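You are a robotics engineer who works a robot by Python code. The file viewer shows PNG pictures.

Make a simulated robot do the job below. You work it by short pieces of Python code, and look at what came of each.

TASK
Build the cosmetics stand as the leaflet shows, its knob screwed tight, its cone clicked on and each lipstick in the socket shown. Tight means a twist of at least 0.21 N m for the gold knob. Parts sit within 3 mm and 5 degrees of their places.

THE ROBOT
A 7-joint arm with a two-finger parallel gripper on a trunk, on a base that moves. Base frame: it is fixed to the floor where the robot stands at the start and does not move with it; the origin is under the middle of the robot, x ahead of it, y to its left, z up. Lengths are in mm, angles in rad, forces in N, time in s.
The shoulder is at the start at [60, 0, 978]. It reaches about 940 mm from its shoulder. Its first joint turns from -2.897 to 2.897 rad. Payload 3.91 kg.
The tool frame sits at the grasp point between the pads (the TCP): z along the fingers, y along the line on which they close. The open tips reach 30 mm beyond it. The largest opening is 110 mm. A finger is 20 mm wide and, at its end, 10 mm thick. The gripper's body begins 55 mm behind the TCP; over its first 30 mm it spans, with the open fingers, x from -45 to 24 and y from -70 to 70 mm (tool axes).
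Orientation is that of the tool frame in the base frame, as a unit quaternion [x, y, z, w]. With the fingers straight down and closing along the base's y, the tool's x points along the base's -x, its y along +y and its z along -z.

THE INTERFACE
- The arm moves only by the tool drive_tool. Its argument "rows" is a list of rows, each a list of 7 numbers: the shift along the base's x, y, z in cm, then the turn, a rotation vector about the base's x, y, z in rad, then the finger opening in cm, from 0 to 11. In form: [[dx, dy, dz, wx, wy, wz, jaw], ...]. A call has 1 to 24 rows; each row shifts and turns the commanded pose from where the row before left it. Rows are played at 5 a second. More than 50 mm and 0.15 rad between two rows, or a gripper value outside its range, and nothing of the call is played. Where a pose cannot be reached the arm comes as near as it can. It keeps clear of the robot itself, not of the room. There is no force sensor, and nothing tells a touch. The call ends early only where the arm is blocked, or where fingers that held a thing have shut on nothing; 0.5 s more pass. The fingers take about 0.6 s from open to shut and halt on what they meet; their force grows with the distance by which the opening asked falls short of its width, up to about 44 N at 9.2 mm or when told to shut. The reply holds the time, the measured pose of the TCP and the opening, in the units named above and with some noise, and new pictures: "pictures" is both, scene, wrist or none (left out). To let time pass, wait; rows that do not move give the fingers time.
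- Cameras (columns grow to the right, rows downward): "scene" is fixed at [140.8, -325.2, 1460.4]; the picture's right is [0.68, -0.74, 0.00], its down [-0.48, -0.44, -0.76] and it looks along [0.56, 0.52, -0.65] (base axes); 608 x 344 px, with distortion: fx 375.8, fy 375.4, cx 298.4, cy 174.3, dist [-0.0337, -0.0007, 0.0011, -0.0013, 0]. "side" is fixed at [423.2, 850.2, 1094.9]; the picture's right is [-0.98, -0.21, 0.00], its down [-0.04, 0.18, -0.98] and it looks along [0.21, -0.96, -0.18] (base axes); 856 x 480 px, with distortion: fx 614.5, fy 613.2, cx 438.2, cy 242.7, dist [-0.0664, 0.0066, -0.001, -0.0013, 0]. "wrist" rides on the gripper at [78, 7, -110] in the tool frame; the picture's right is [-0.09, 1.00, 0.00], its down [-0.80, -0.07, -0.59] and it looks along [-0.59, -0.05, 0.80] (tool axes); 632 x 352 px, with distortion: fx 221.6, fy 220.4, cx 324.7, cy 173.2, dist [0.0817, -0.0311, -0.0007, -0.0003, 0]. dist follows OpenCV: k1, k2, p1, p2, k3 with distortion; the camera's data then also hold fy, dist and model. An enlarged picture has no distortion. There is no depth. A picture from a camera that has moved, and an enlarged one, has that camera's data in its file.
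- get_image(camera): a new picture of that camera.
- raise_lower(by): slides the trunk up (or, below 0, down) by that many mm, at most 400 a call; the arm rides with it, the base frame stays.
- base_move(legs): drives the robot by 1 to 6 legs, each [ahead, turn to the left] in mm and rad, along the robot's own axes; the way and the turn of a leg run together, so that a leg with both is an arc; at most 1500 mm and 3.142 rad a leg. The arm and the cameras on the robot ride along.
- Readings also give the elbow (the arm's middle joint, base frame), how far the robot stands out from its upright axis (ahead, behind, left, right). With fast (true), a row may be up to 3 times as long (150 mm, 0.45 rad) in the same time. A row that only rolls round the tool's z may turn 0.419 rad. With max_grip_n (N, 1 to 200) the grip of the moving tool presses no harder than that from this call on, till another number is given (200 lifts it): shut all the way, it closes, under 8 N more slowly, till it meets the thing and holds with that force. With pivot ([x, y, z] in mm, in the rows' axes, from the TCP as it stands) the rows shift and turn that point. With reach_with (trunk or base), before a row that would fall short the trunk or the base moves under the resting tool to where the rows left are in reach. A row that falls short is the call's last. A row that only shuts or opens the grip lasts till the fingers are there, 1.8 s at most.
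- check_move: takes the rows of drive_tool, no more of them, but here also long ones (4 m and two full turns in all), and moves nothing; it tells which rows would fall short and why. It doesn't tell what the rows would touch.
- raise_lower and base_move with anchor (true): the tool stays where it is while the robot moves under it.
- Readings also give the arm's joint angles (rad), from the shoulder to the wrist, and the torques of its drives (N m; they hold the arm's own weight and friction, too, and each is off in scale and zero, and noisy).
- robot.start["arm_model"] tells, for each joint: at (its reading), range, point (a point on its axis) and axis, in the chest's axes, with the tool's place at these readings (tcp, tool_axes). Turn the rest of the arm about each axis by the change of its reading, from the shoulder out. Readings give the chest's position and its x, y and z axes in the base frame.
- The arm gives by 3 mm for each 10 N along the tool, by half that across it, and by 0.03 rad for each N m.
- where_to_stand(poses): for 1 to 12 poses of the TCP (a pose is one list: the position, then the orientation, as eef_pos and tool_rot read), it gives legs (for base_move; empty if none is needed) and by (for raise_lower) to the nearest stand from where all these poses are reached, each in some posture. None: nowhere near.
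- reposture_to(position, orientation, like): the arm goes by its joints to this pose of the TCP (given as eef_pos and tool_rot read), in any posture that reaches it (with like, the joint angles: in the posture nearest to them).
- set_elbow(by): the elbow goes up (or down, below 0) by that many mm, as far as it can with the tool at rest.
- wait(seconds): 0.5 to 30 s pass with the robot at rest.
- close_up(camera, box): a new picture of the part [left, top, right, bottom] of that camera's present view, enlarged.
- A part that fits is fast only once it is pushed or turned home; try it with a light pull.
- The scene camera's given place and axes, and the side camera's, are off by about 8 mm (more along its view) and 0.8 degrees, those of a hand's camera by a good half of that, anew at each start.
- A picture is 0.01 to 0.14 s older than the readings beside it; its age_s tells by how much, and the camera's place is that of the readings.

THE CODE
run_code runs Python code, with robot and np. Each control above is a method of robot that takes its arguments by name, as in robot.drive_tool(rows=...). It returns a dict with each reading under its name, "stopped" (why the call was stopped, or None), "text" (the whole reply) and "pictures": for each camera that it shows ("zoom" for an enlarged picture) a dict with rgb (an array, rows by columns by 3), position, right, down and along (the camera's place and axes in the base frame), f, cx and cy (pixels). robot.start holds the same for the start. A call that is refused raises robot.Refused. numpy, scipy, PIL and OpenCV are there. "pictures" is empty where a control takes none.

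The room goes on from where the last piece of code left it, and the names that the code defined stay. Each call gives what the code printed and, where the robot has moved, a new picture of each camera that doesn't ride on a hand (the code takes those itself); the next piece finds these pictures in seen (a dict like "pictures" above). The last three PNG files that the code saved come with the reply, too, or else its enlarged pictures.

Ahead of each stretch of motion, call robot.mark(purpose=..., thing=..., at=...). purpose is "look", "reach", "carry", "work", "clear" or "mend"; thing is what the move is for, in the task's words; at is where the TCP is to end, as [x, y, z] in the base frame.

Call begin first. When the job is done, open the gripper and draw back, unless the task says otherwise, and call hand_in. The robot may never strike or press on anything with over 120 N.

Request:
begin()

```text
The code runs in /workdir/runs/start0.
time: 0.0
eef_pos: [365.9, 88.5, 1095.1]
tool_rot: [0.0, 1.0, 0.0, 0.0]
gripper_width: 110.2
joint angles: [0.117, -0.185, 0.339, 2.021, 0.065, 1.297, 0.199]
joint torques: [-0.05, -5.59, -0.33, -8.36, 0.01, -0.02, -0.06]
elbow: [26.8, 16.4, 1358.3]
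trunk travel left (down, up): [-423.0, 187.0]
robot x, y, heading: [-1.3, 3.3, -0.005]
stands out: [412.0, 250.0, 258.0, 258.0]
chest position: [-0.3, 0.6, 978.2]
chest axes: [[1.0, 0.0, 0.0], [0.0, 1.0, -0.0001], [0.0, 0.0001, 1.0]]
at 0 s; pictures: scene, side
```

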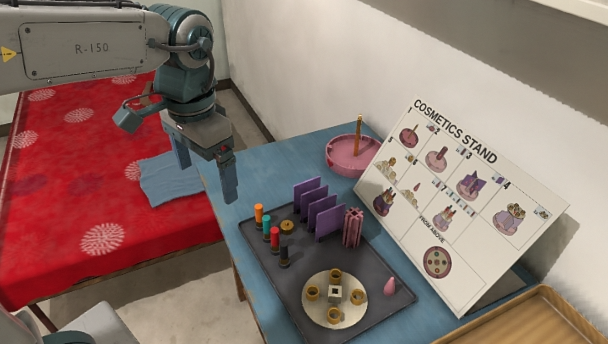

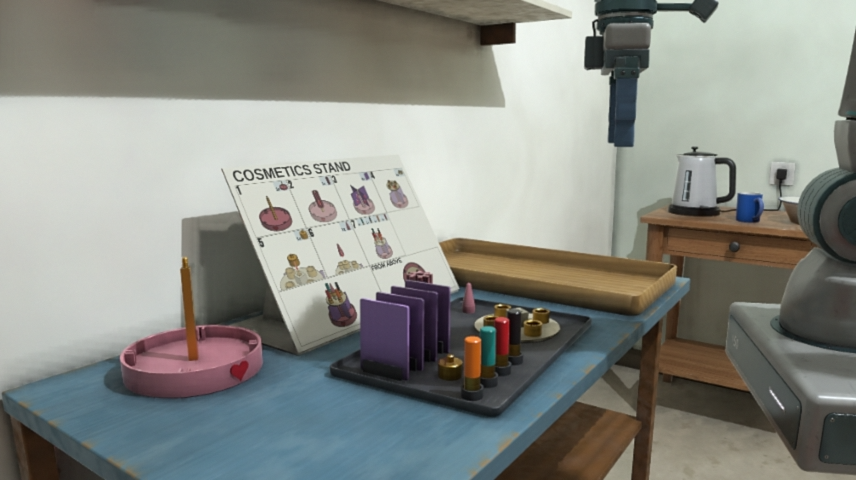

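```python
from PIL import Image
import cv2
def save(p,name):
    Image.fromarray(p['rgb'] if isinstance(p,dict) else p).save(name)
def zoom(cam,box,name=None):
    r=robot.close_up(camera=cam,box=box)
    p=r['pictures']['zoom']
    if name: save(p,name)
    return p
print(robot.start.keys()); print(robot.start['arm_model'])
z1=zoom('scene',[350,85,580,325],'a.png')
z2=zoom('side',[215,145,465,355],'b.png')
z3=zoom('scene',[230,165,425,344],'c.png')
print({k:(v if k!='rgb' else v.shape) for k,v in z1.items()})
```

```text
dict_keys(['stopped', 'text', 'time', 'eef_pos', 'tool_rot', 'gripper_width', 'joint angles', 'joint torques', 'elbow', 'trunk travel left (down, up)', 'robot x, y, heading', 'stands out', 'chest position', 'chest axes', 'pictures', 'arm_model'])
{'at': [0.11659, -0.18553, 0.33894, 2.02039, 0.0637, 1.29695, 0.19967], 'range': [[-2.86234, 2.86234], [-1.46608, 2.05949], [-2.56563, 2.56563], [0.03491, 2.56563], [-2.86234, 2.86234], [-2.00713, 2.00713], [-3.00197, 3.00197]], 'point': [[60.0, -0.1, -159.9], [60.0, -0.1, 0.1], [39.1, 2.3, 112.1], [26.6, 16.4, 380.1], [141.8, 42.2, 386.1], [366.4, 87.7, 321.8], [366.4, 87.7, 251.8]], 'axis': [[0.0, 0.0001, -1.0], [0.1163, 0.9932, 0.0001], [-0.1832, 0.0214, 0.9828], [-0.2149, 0.9747, -0.0612], [0.9436, 0.1911, -0.2705], [-0.1984, 0.9801, 0.0001], [-0.0001, 0.0001, -1.0]], 'slides': [False, False, False, False, False, False, False], 'tcp': [366.4, 87.7, 116.8], 'tool_axes': [[-1.0, 0.0, 0.0001], [0.0, 1.0, 0.0001], [-0.0001, 0.0001, -1.0]]}
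{'position': array([ 140.8, -325.2, 1460.4]), 'right': array([ 0.6774, -0.7356,  0.    ]), 'down': array([-0.4779, -0.4401, -0.7602]), 'along': array([ 0.5592,  0.515 , -0.6497]), 'f': 526.5, 'cx': 155.0, 'cy': 128.7, 'age_s': 0.046, 'rgb': (346, 608, 3)}
at 0 s; pictures: a.png, b.png, c.png
```

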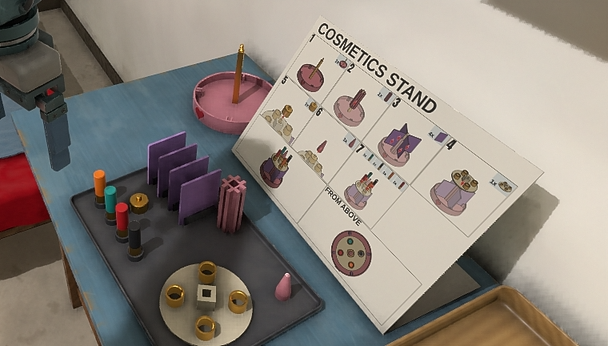

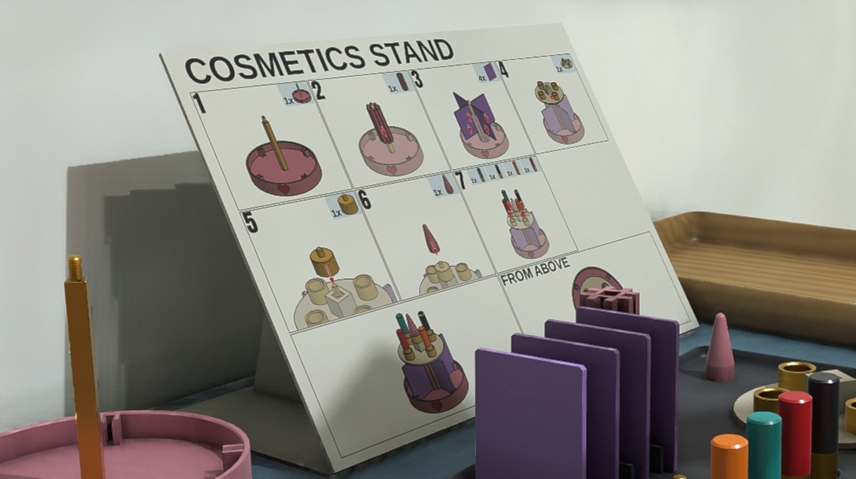

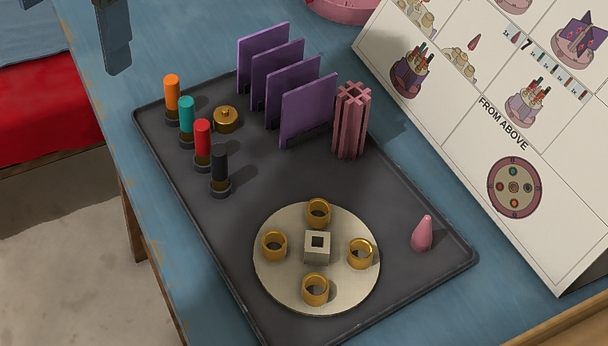

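```python
def zc(cam,cx,cy,k=6,name=None,up=1):
    W,H={'scene':(608,344),'side':(856,480),'wrist':(632,352)}[cam]
    w,h=W/k,H/k
    l=min(max(cx-w/2,0),W-w); t=min(max(cy-h/2,0),H-h)
    p=zoom(cam,[l,t,l+w,t+h])
    if name:
        im=p['rgb']
        if up!=1: im=cv2.resize(im,None,fx=up,fy=up,interpolation=cv2.INTER_CUBIC)
        save(im,name)
    return p
a=zc('side',295,208,6,'a.png',1.5)
b=zc('side',375,205,6,'b.png',1.5)
c=zc('side',330,258,6,'c.png',1.5)
```

```text
at 0 s; pictures: a.png, b.png, c.png
```

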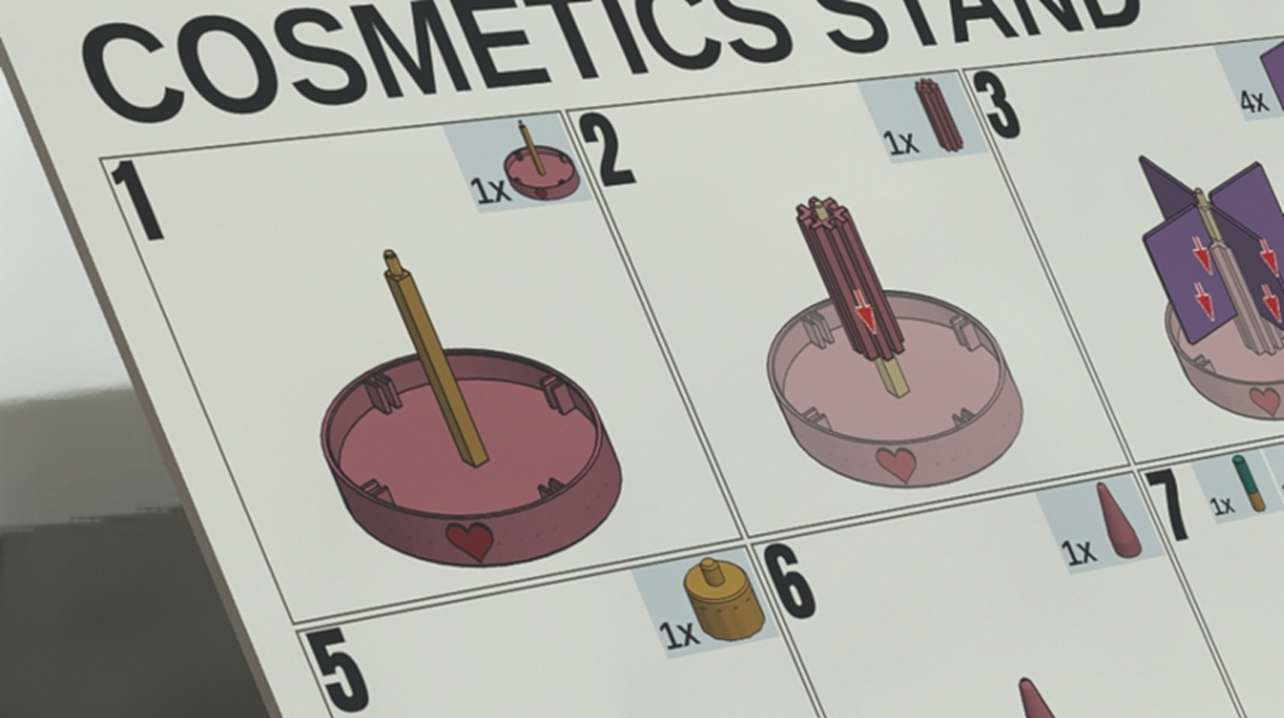

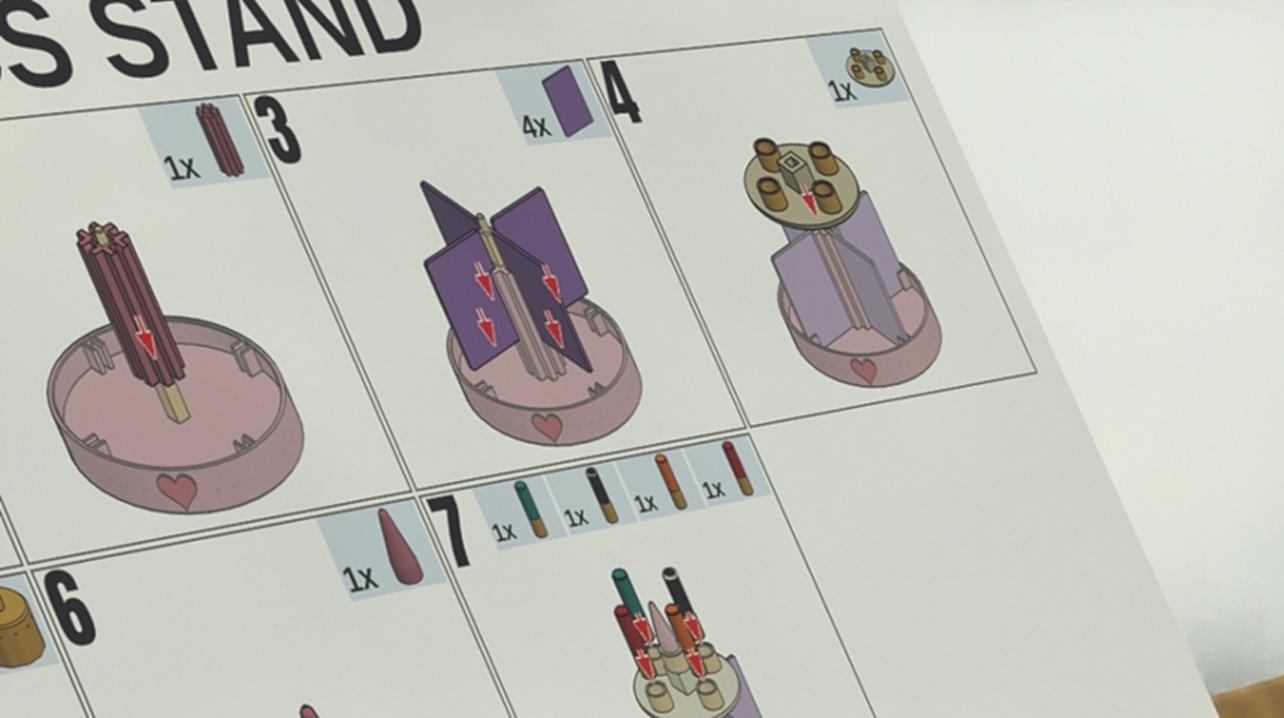

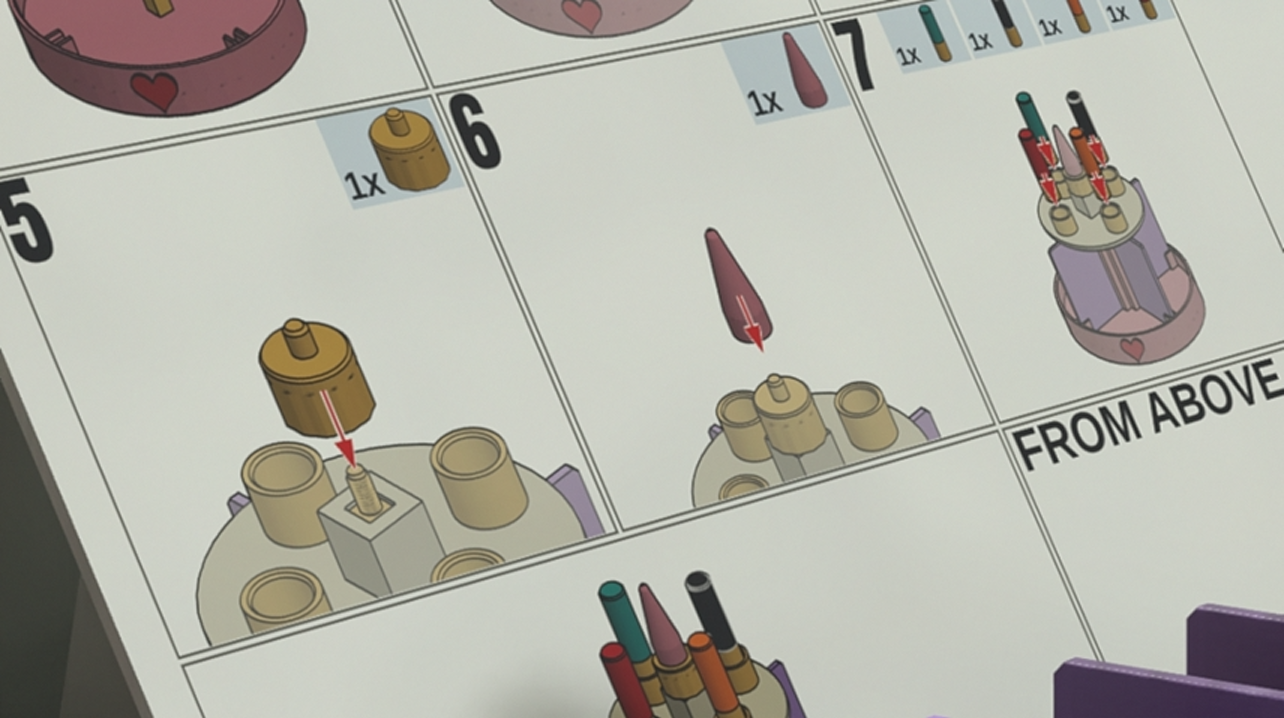

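```python
a=zc('scene',437,260,6,'a.png',2)
b=zc('scene',490,200,6,'b.png',2)
c=zc('scene',415,205,6,'c.png',2)
```

```text
at 0 s; pictures: a.png, b.png, c.png
```

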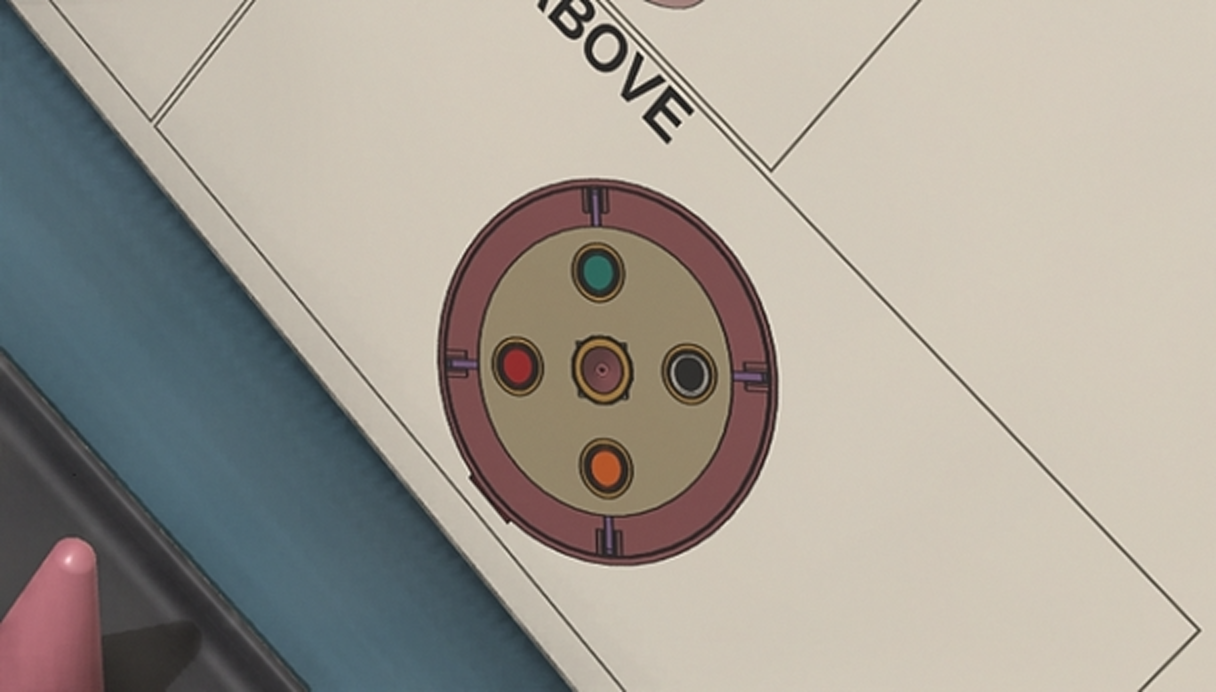

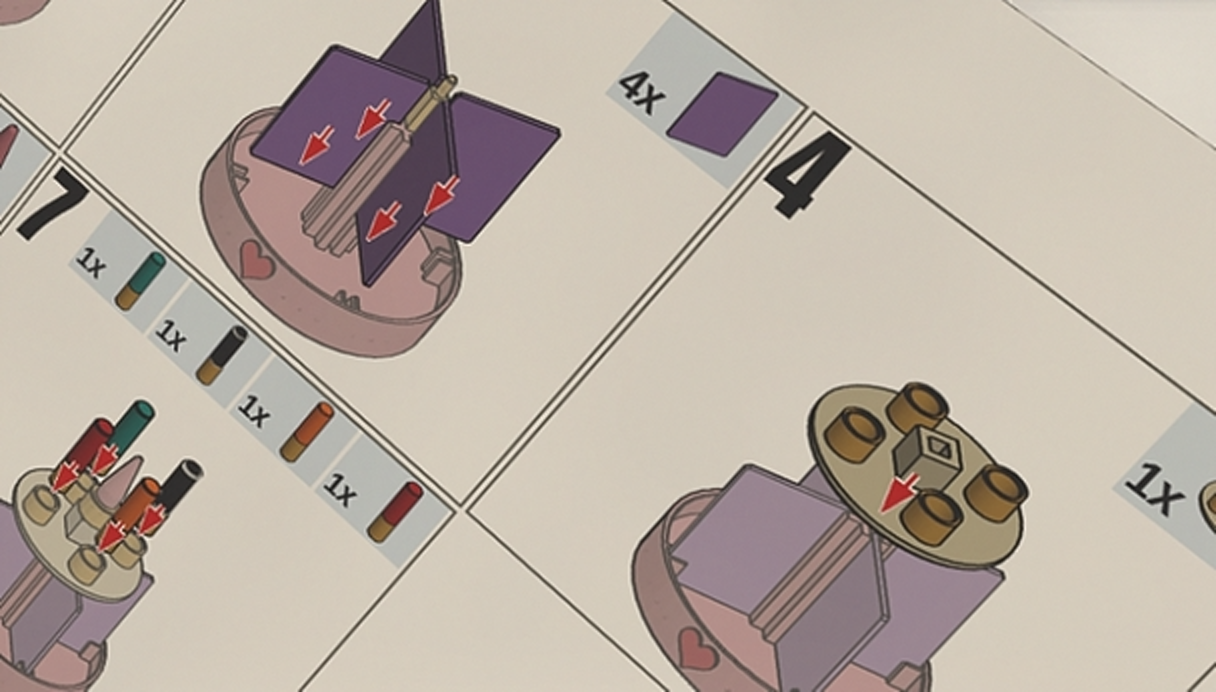

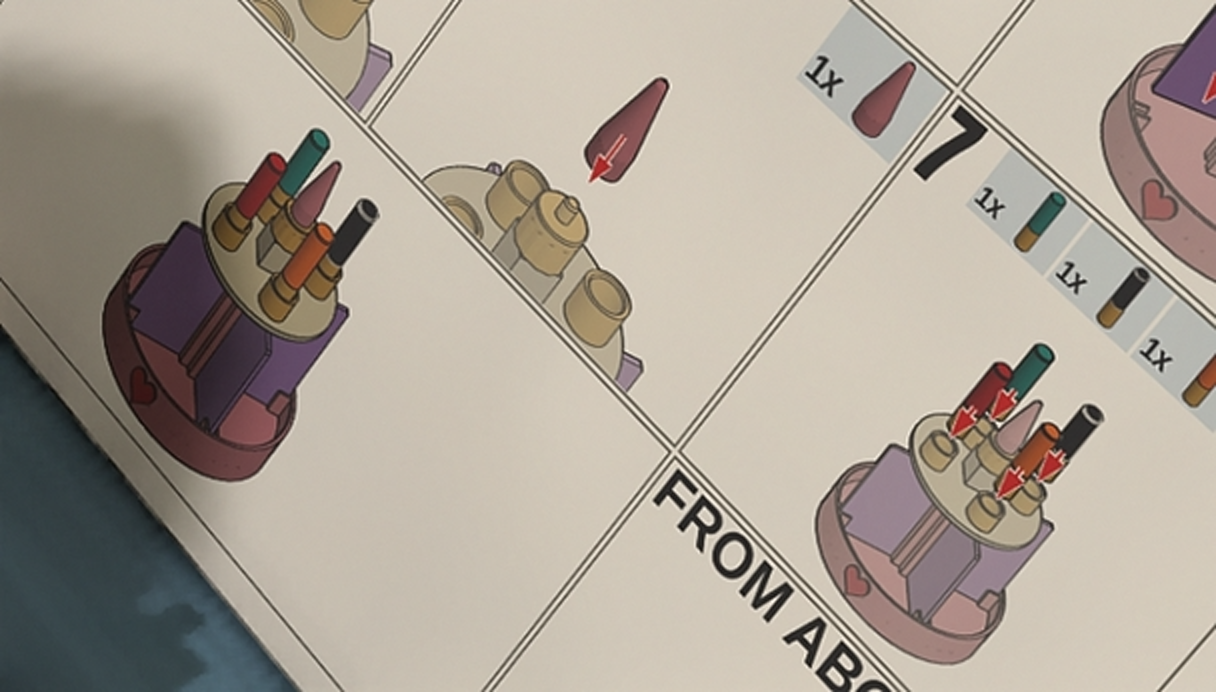

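```python
S_base=zc('scene',355,147,5,'a.png',2)
S_plates=zc('scene',328,212,5,'b.png',2)
S_disc=zc('scene',348,298,5,'c.png',2)
```

```text
at 0 s; pictures: a.png, b.png, c.png
```

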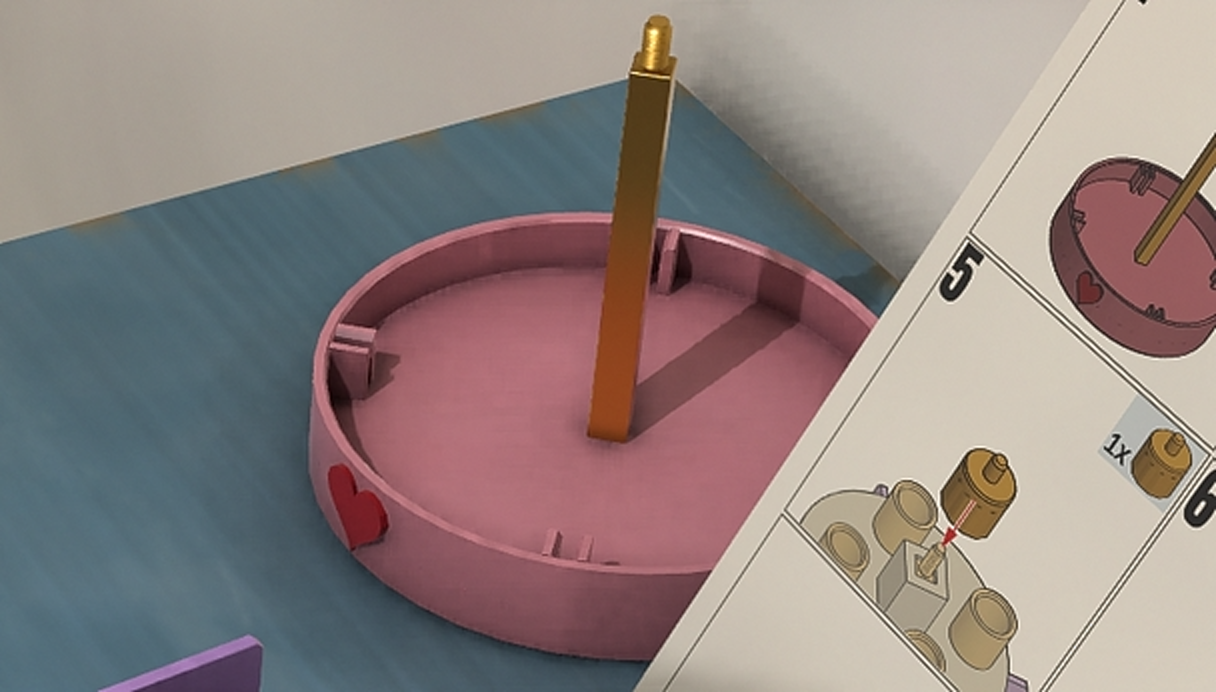

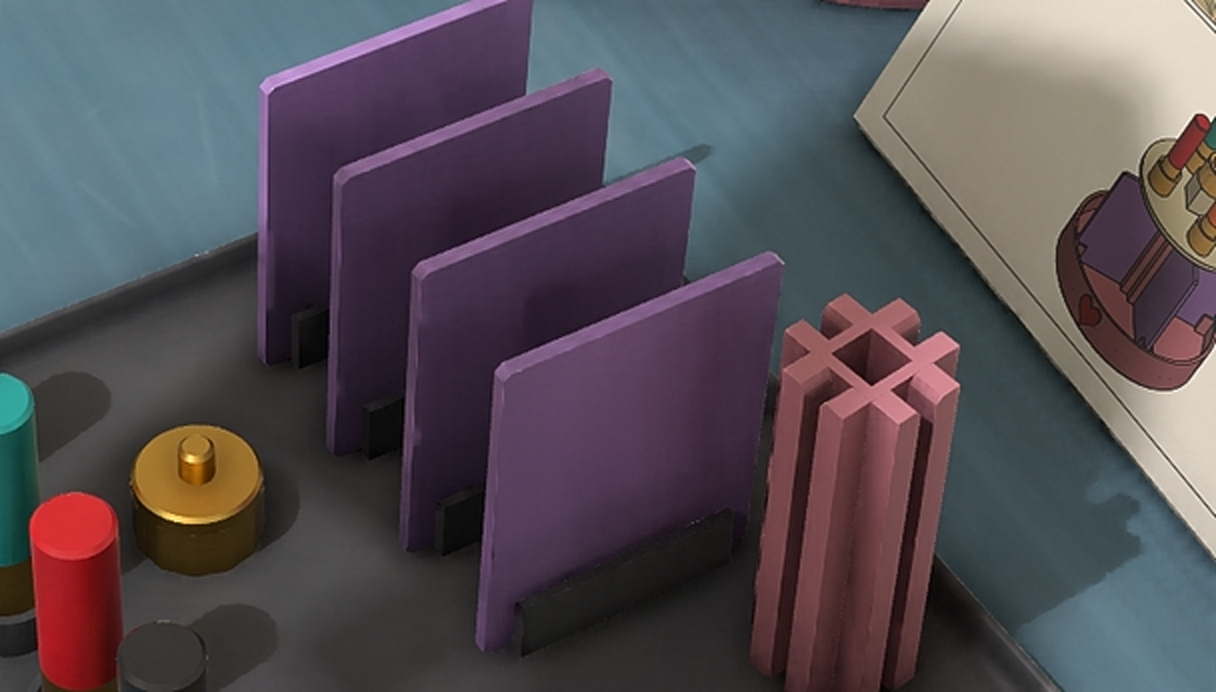

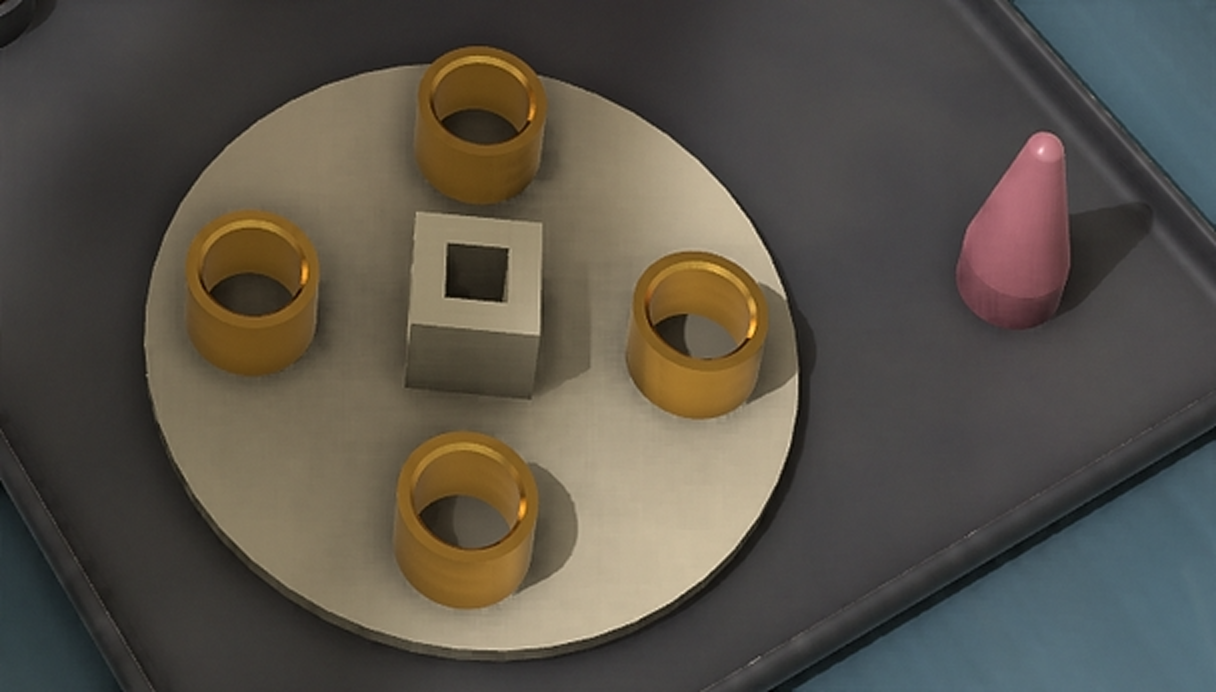

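```python
D_base=zc('side',192,328,3.2,'a.png',1.5)
D_plates=zc('side',410,328,4,'b.png',1.5)
D_disc=zc('side',495,338,3.6,'c.png',1.5)
```

```text
at 0 s; pictures: a.png, b.png, c.png
```

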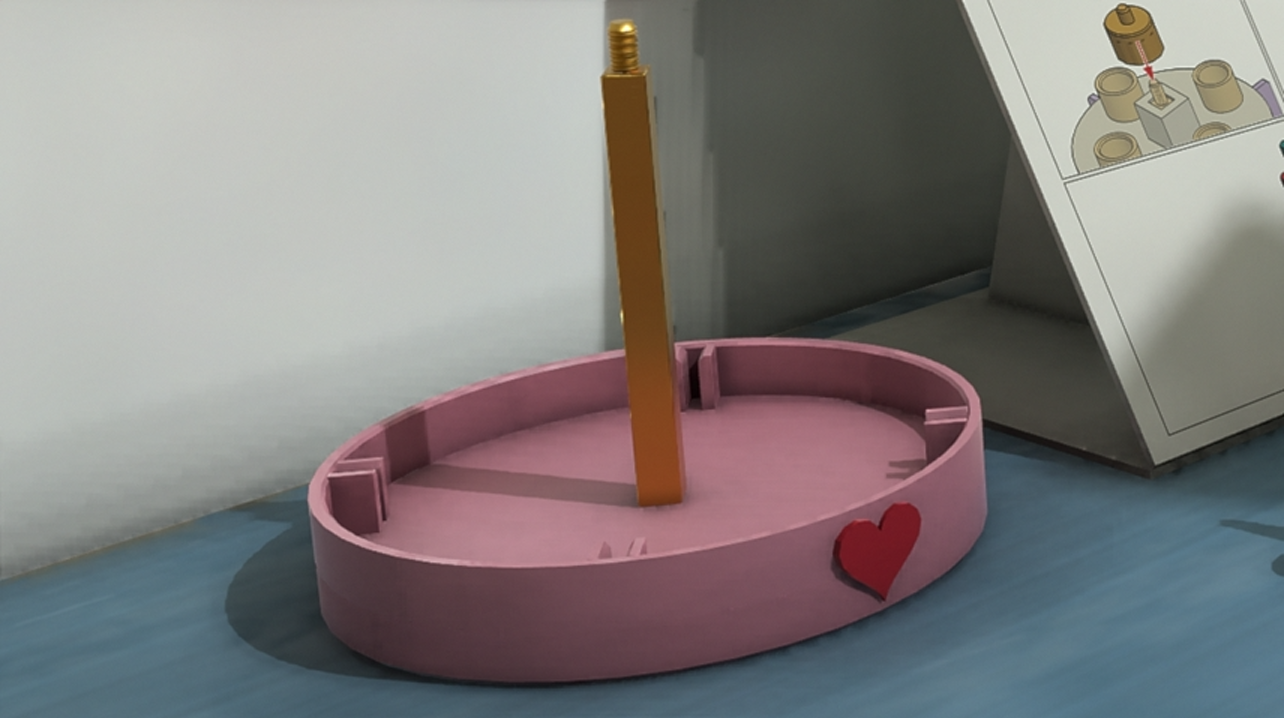

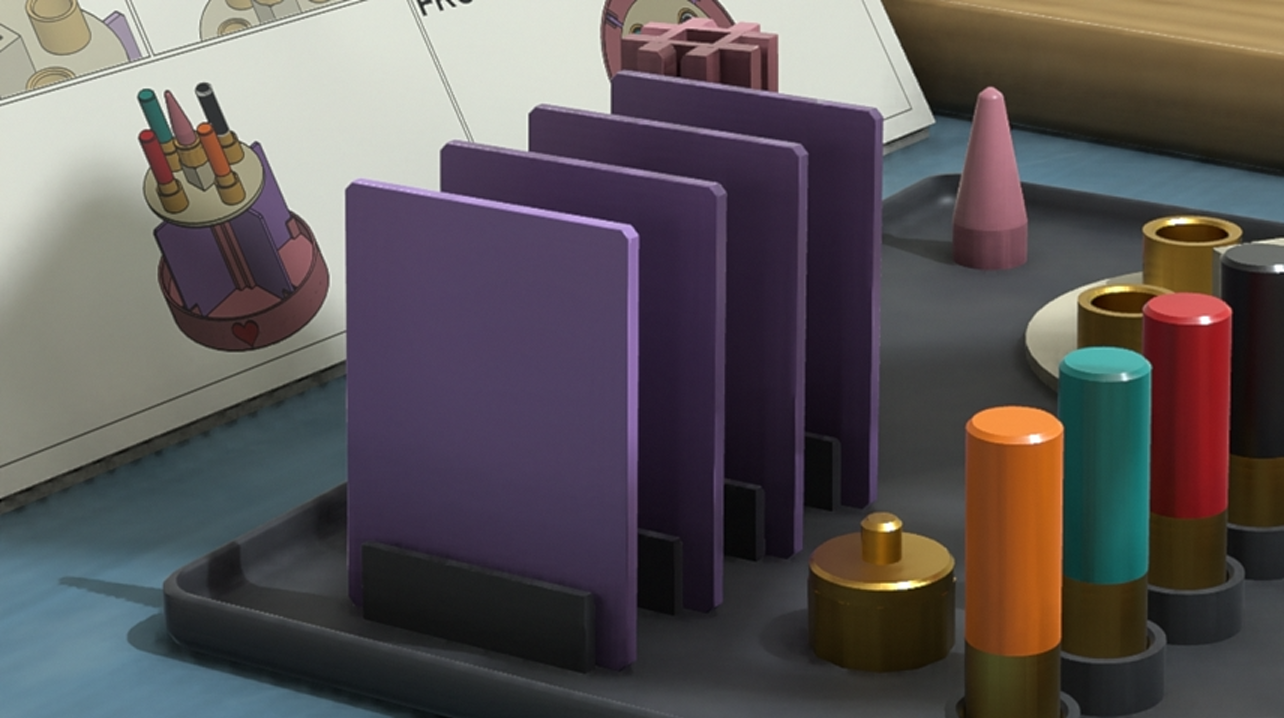

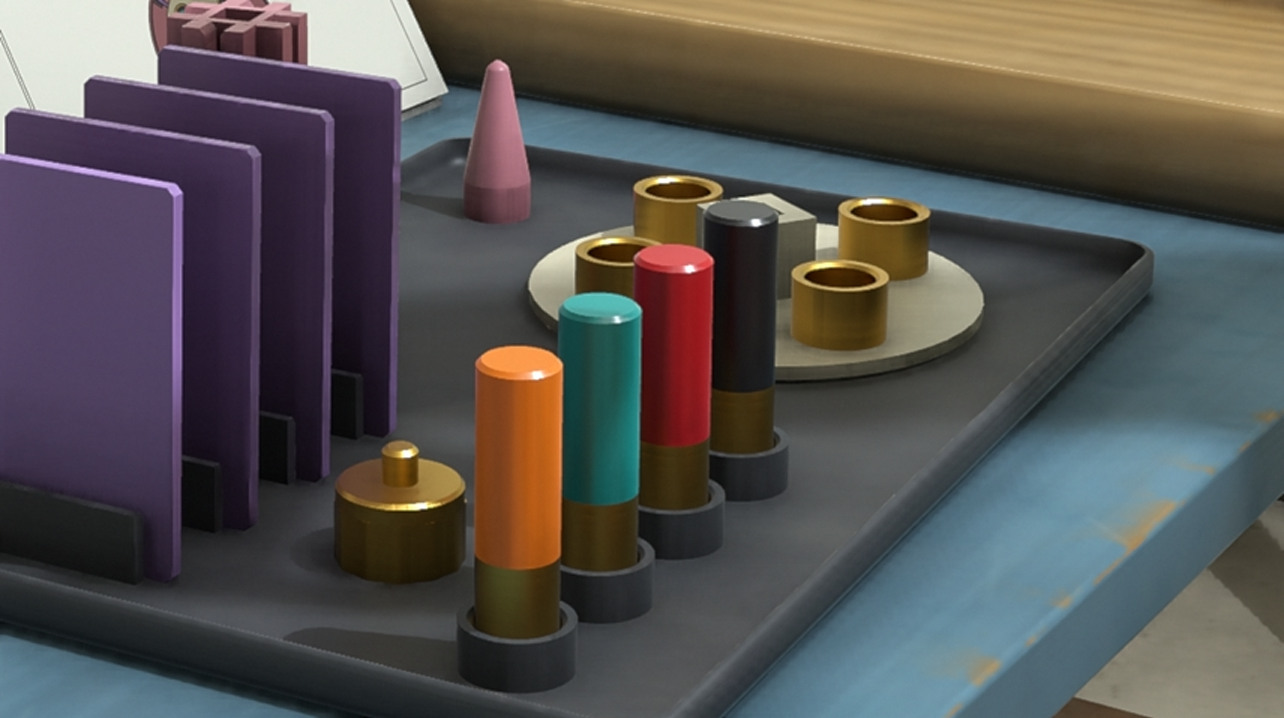

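```python
r=robot.get_image(camera='wrist'); W0=r['pictures']['wrist']; save(cv2.resize(W0['rgb'],None,fx=2,fy=2,interpolation=cv2.INTER_CUBIC),'a.png')
print({k:(v if k!='rgb' else v.shape) for k,v in W0.items()}); print(r['text'])
S_lip=zc('scene',275,235,5,'b.png',2)
```

```text
{'position': array([ 288.3,   96. , 1205.1]), 'right': array([ 8.680e-02,  9.962e-01, -5.000e-04]), 'down': array([ 0.8004, -0.0695,  0.5955]), 'along': array([ 0.5932, -0.0521, -0.8034]), 'f': 221.6, 'cx': 324.7, 'cy': 173.2, 'fy': 220.4, 'dist': array([ 0.0817, -0.0311, -0.0007, -0.0003,  0.    ]), 'model': 'radial', 'age_s': 0.042, 'rgb': (352, 632, 3)}
taken
at 0 s; pictures: a.png, b.png
```

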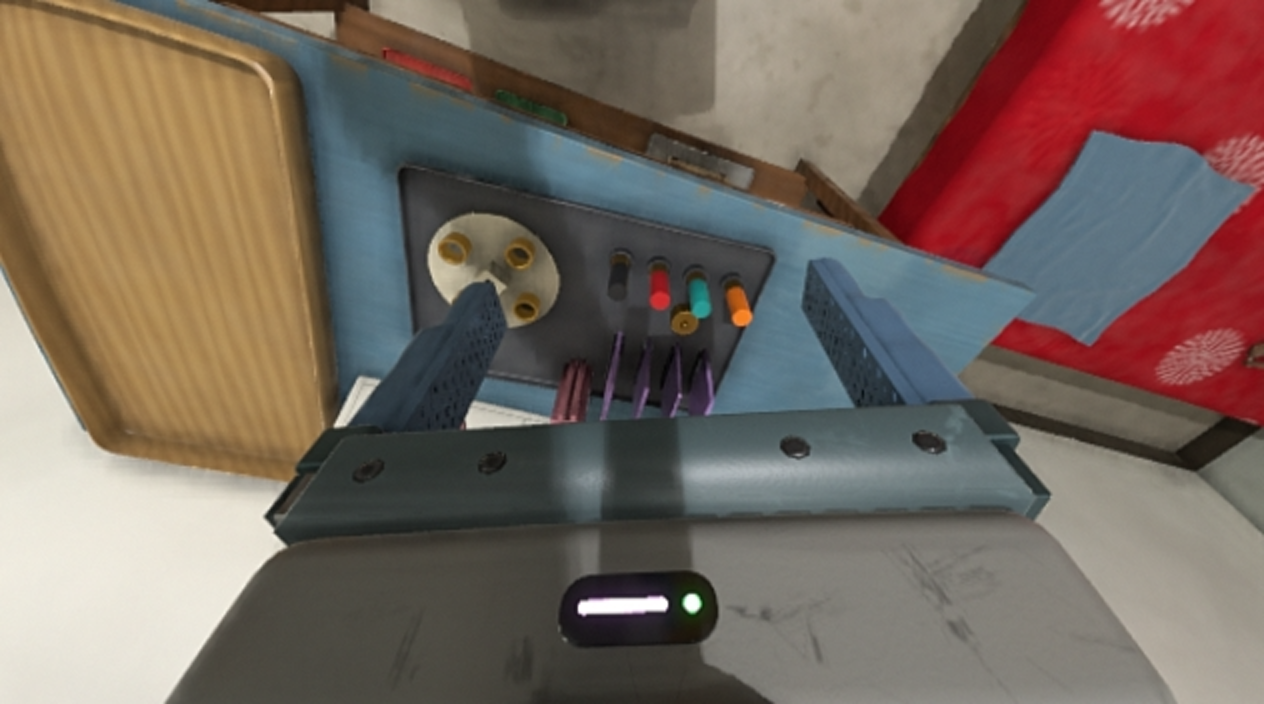

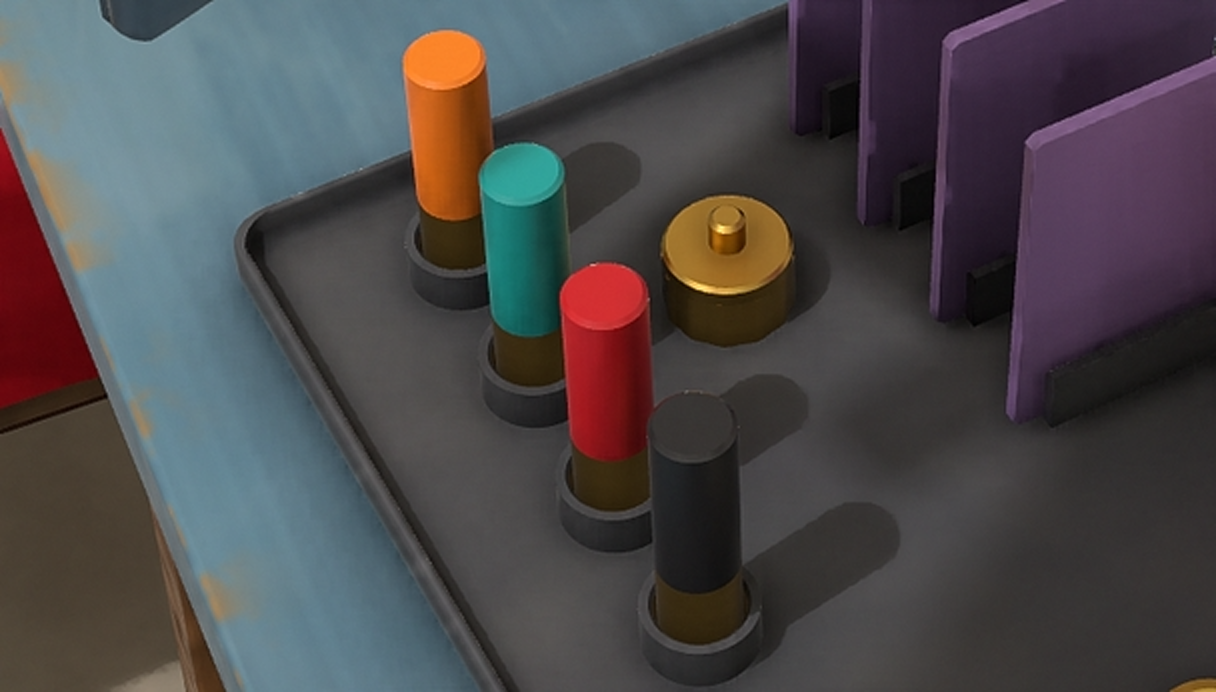

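```python
from scipy.spatial.transform import Rotation as Rot
from scipy.optimize import least_squares
np.set_printoptions(precision=2,suppress=True,linewidth=160)
def ray0(p,u,v,up=1):
    u=(u+.5)/up-.5; v=(v+.5)/up-.5
    d=p['along']+p['right']*(u-p['cx'])/p['f']+p['down']*(v-p['cy'])/p.get('fy',p['f'])
    return np.array(p['position'],float),d/np.linalg.norm(d)
def tri(rays):
    A=np.zeros((3,3));b=np.zeros(3)
    for o,d in rays:
        M=np.eye(3)-np.outer(d,d);A+=M;b+=M@o
    X=np.linalg.solve(A,b)
    return X,np.array([np.linalg.norm(np.cross(X-o,d)) for o,d in rays])
for n,a,b in [('post',(S_base,657,19,2),(D_base,622,22,1.5)),('heart',(S_base,352,548,2),(D_base,884,599,1.5)),
 ('or',(S_lip,445,58,2),(D_disc,518,361,1.5)),('te',(S_lip,522,172,2),(D_disc,600,306,1.5)),('re',(S_lip,604,294,2),(D_disc,674,258,1.5)),('bl',(S_lip,694,424,2),(D_disc,741,212,1.5)),
 ('knob',(S_lip,727,217,2),(D_disc,400,447,1.5)),('cone',(S_disc,1045,140,2),(D_disc,498,61,1.5)),('col',(S_plates,872,358,2),(D_plates,699,37,1.5))]:
    print(n,*tri([ray0(*a),ray0(*b)]))
Wz0=zc('wrist',300,150,3,'a.png',2)
Sf0=zc('scene',205,170,4,'b.png',2)
Df0=zc('side',622,105,5,'c.png',1.5)
print({k:(v if k!='rgb' else v.shape) for k,v in Wz0.items()})
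print(robot.close_up(camera='wrist',box=[0,0,100,56]).keys())
```

```text
post [911.03 152.68 923.55] [5.6 5.6]
heart [824.87 179.36 770.79] [4.21 4.21]
or [528.4  154.5  844.23] [1.96 1.96]
te [515.08 114.87 845.19] [1.85 1.85]
re [501.95  75.62 845.7 ] [1.73 1.73]
bl [489.06  35.95 846.59] [1.62 1.62]
knob [565.52 101.02 800.41] [2.3 2.3]
cone [ 584.76 -171.22  828.42] [3.67 3.67]
col [638.63 -34.16 872.82] [4.02 4.02]
{'position': array([ 288.3,   96. , 1205.1]), 'right': array([ 0.09,  1.  , -0.  ]), 'down': array([ 0.8 , -0.07,  0.6 ]), 'along': array([ 0.59, -0.05, -0.8 ]), 'f': 665.2, 'cx': 386.7, 'cy': 244.2, 'age_s': 0.042, 'rgb': (351, 632, 3)}
dict_keys(['stopped', 'text', '5.35 times; it has an f, cx and cy of its own', 'pictures'])
at 0 s; pictures: a.png, b.png, c.png
```

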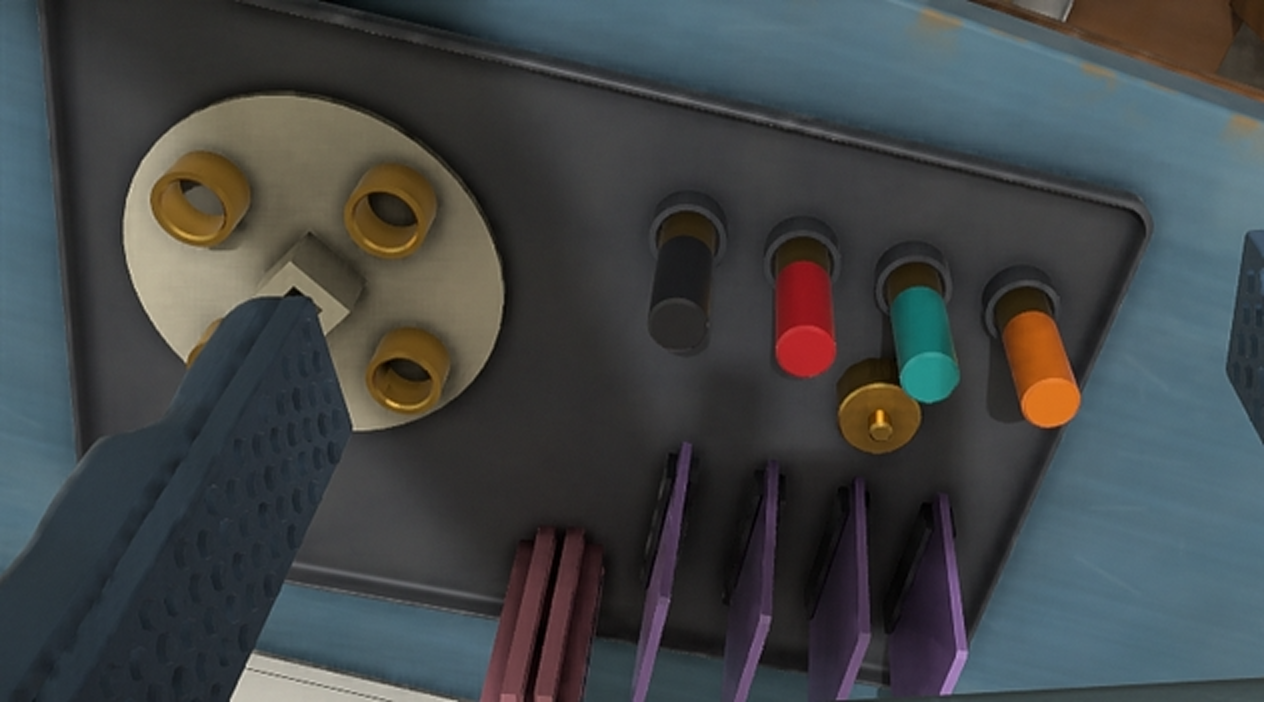

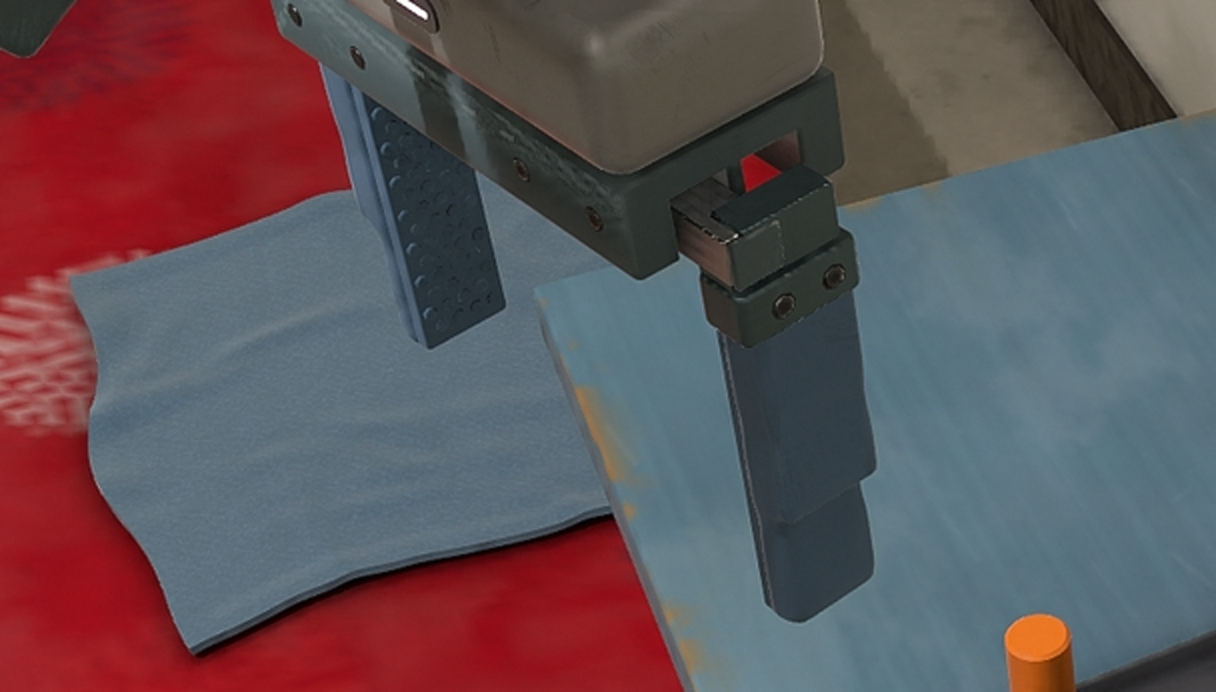

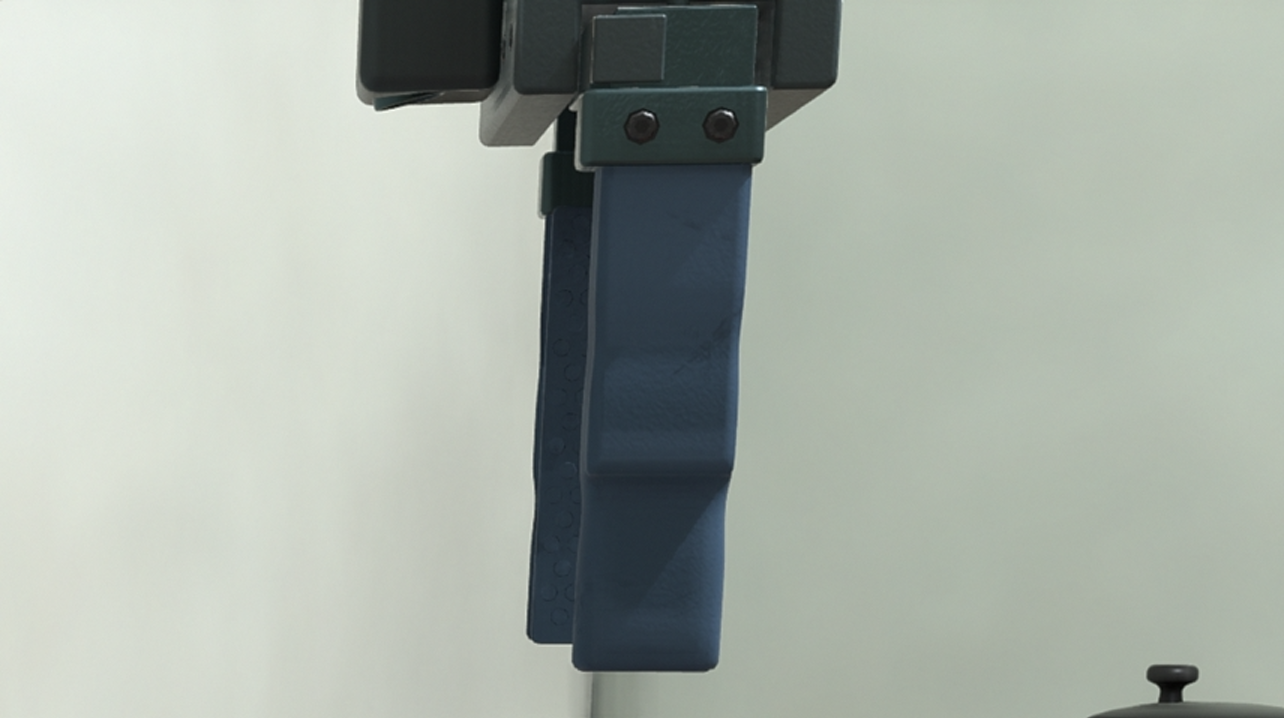

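```python
Dsh=zc('side',430,60,2,'a.png',1.5)
Ssh=zc('scene',480,80,2,'b.png',2)
Sall=zc('scene',304,172,1.0,'c.png',2)
print(robot.where_to_stand(poses=[[911,153,1030,0,1,0,0],[950,170,860,0,1,0,0],[489,36,830,0,1,0,0],[490,-130,800,0,1,0,0]])['text'])
```

```text
legs: [[0.0, 0.983], [540.8, 0.0], [0.0, -1.244]]
by: 100.0
at 0 s; pictures: scene, side, a.png, b.png, c.png
```

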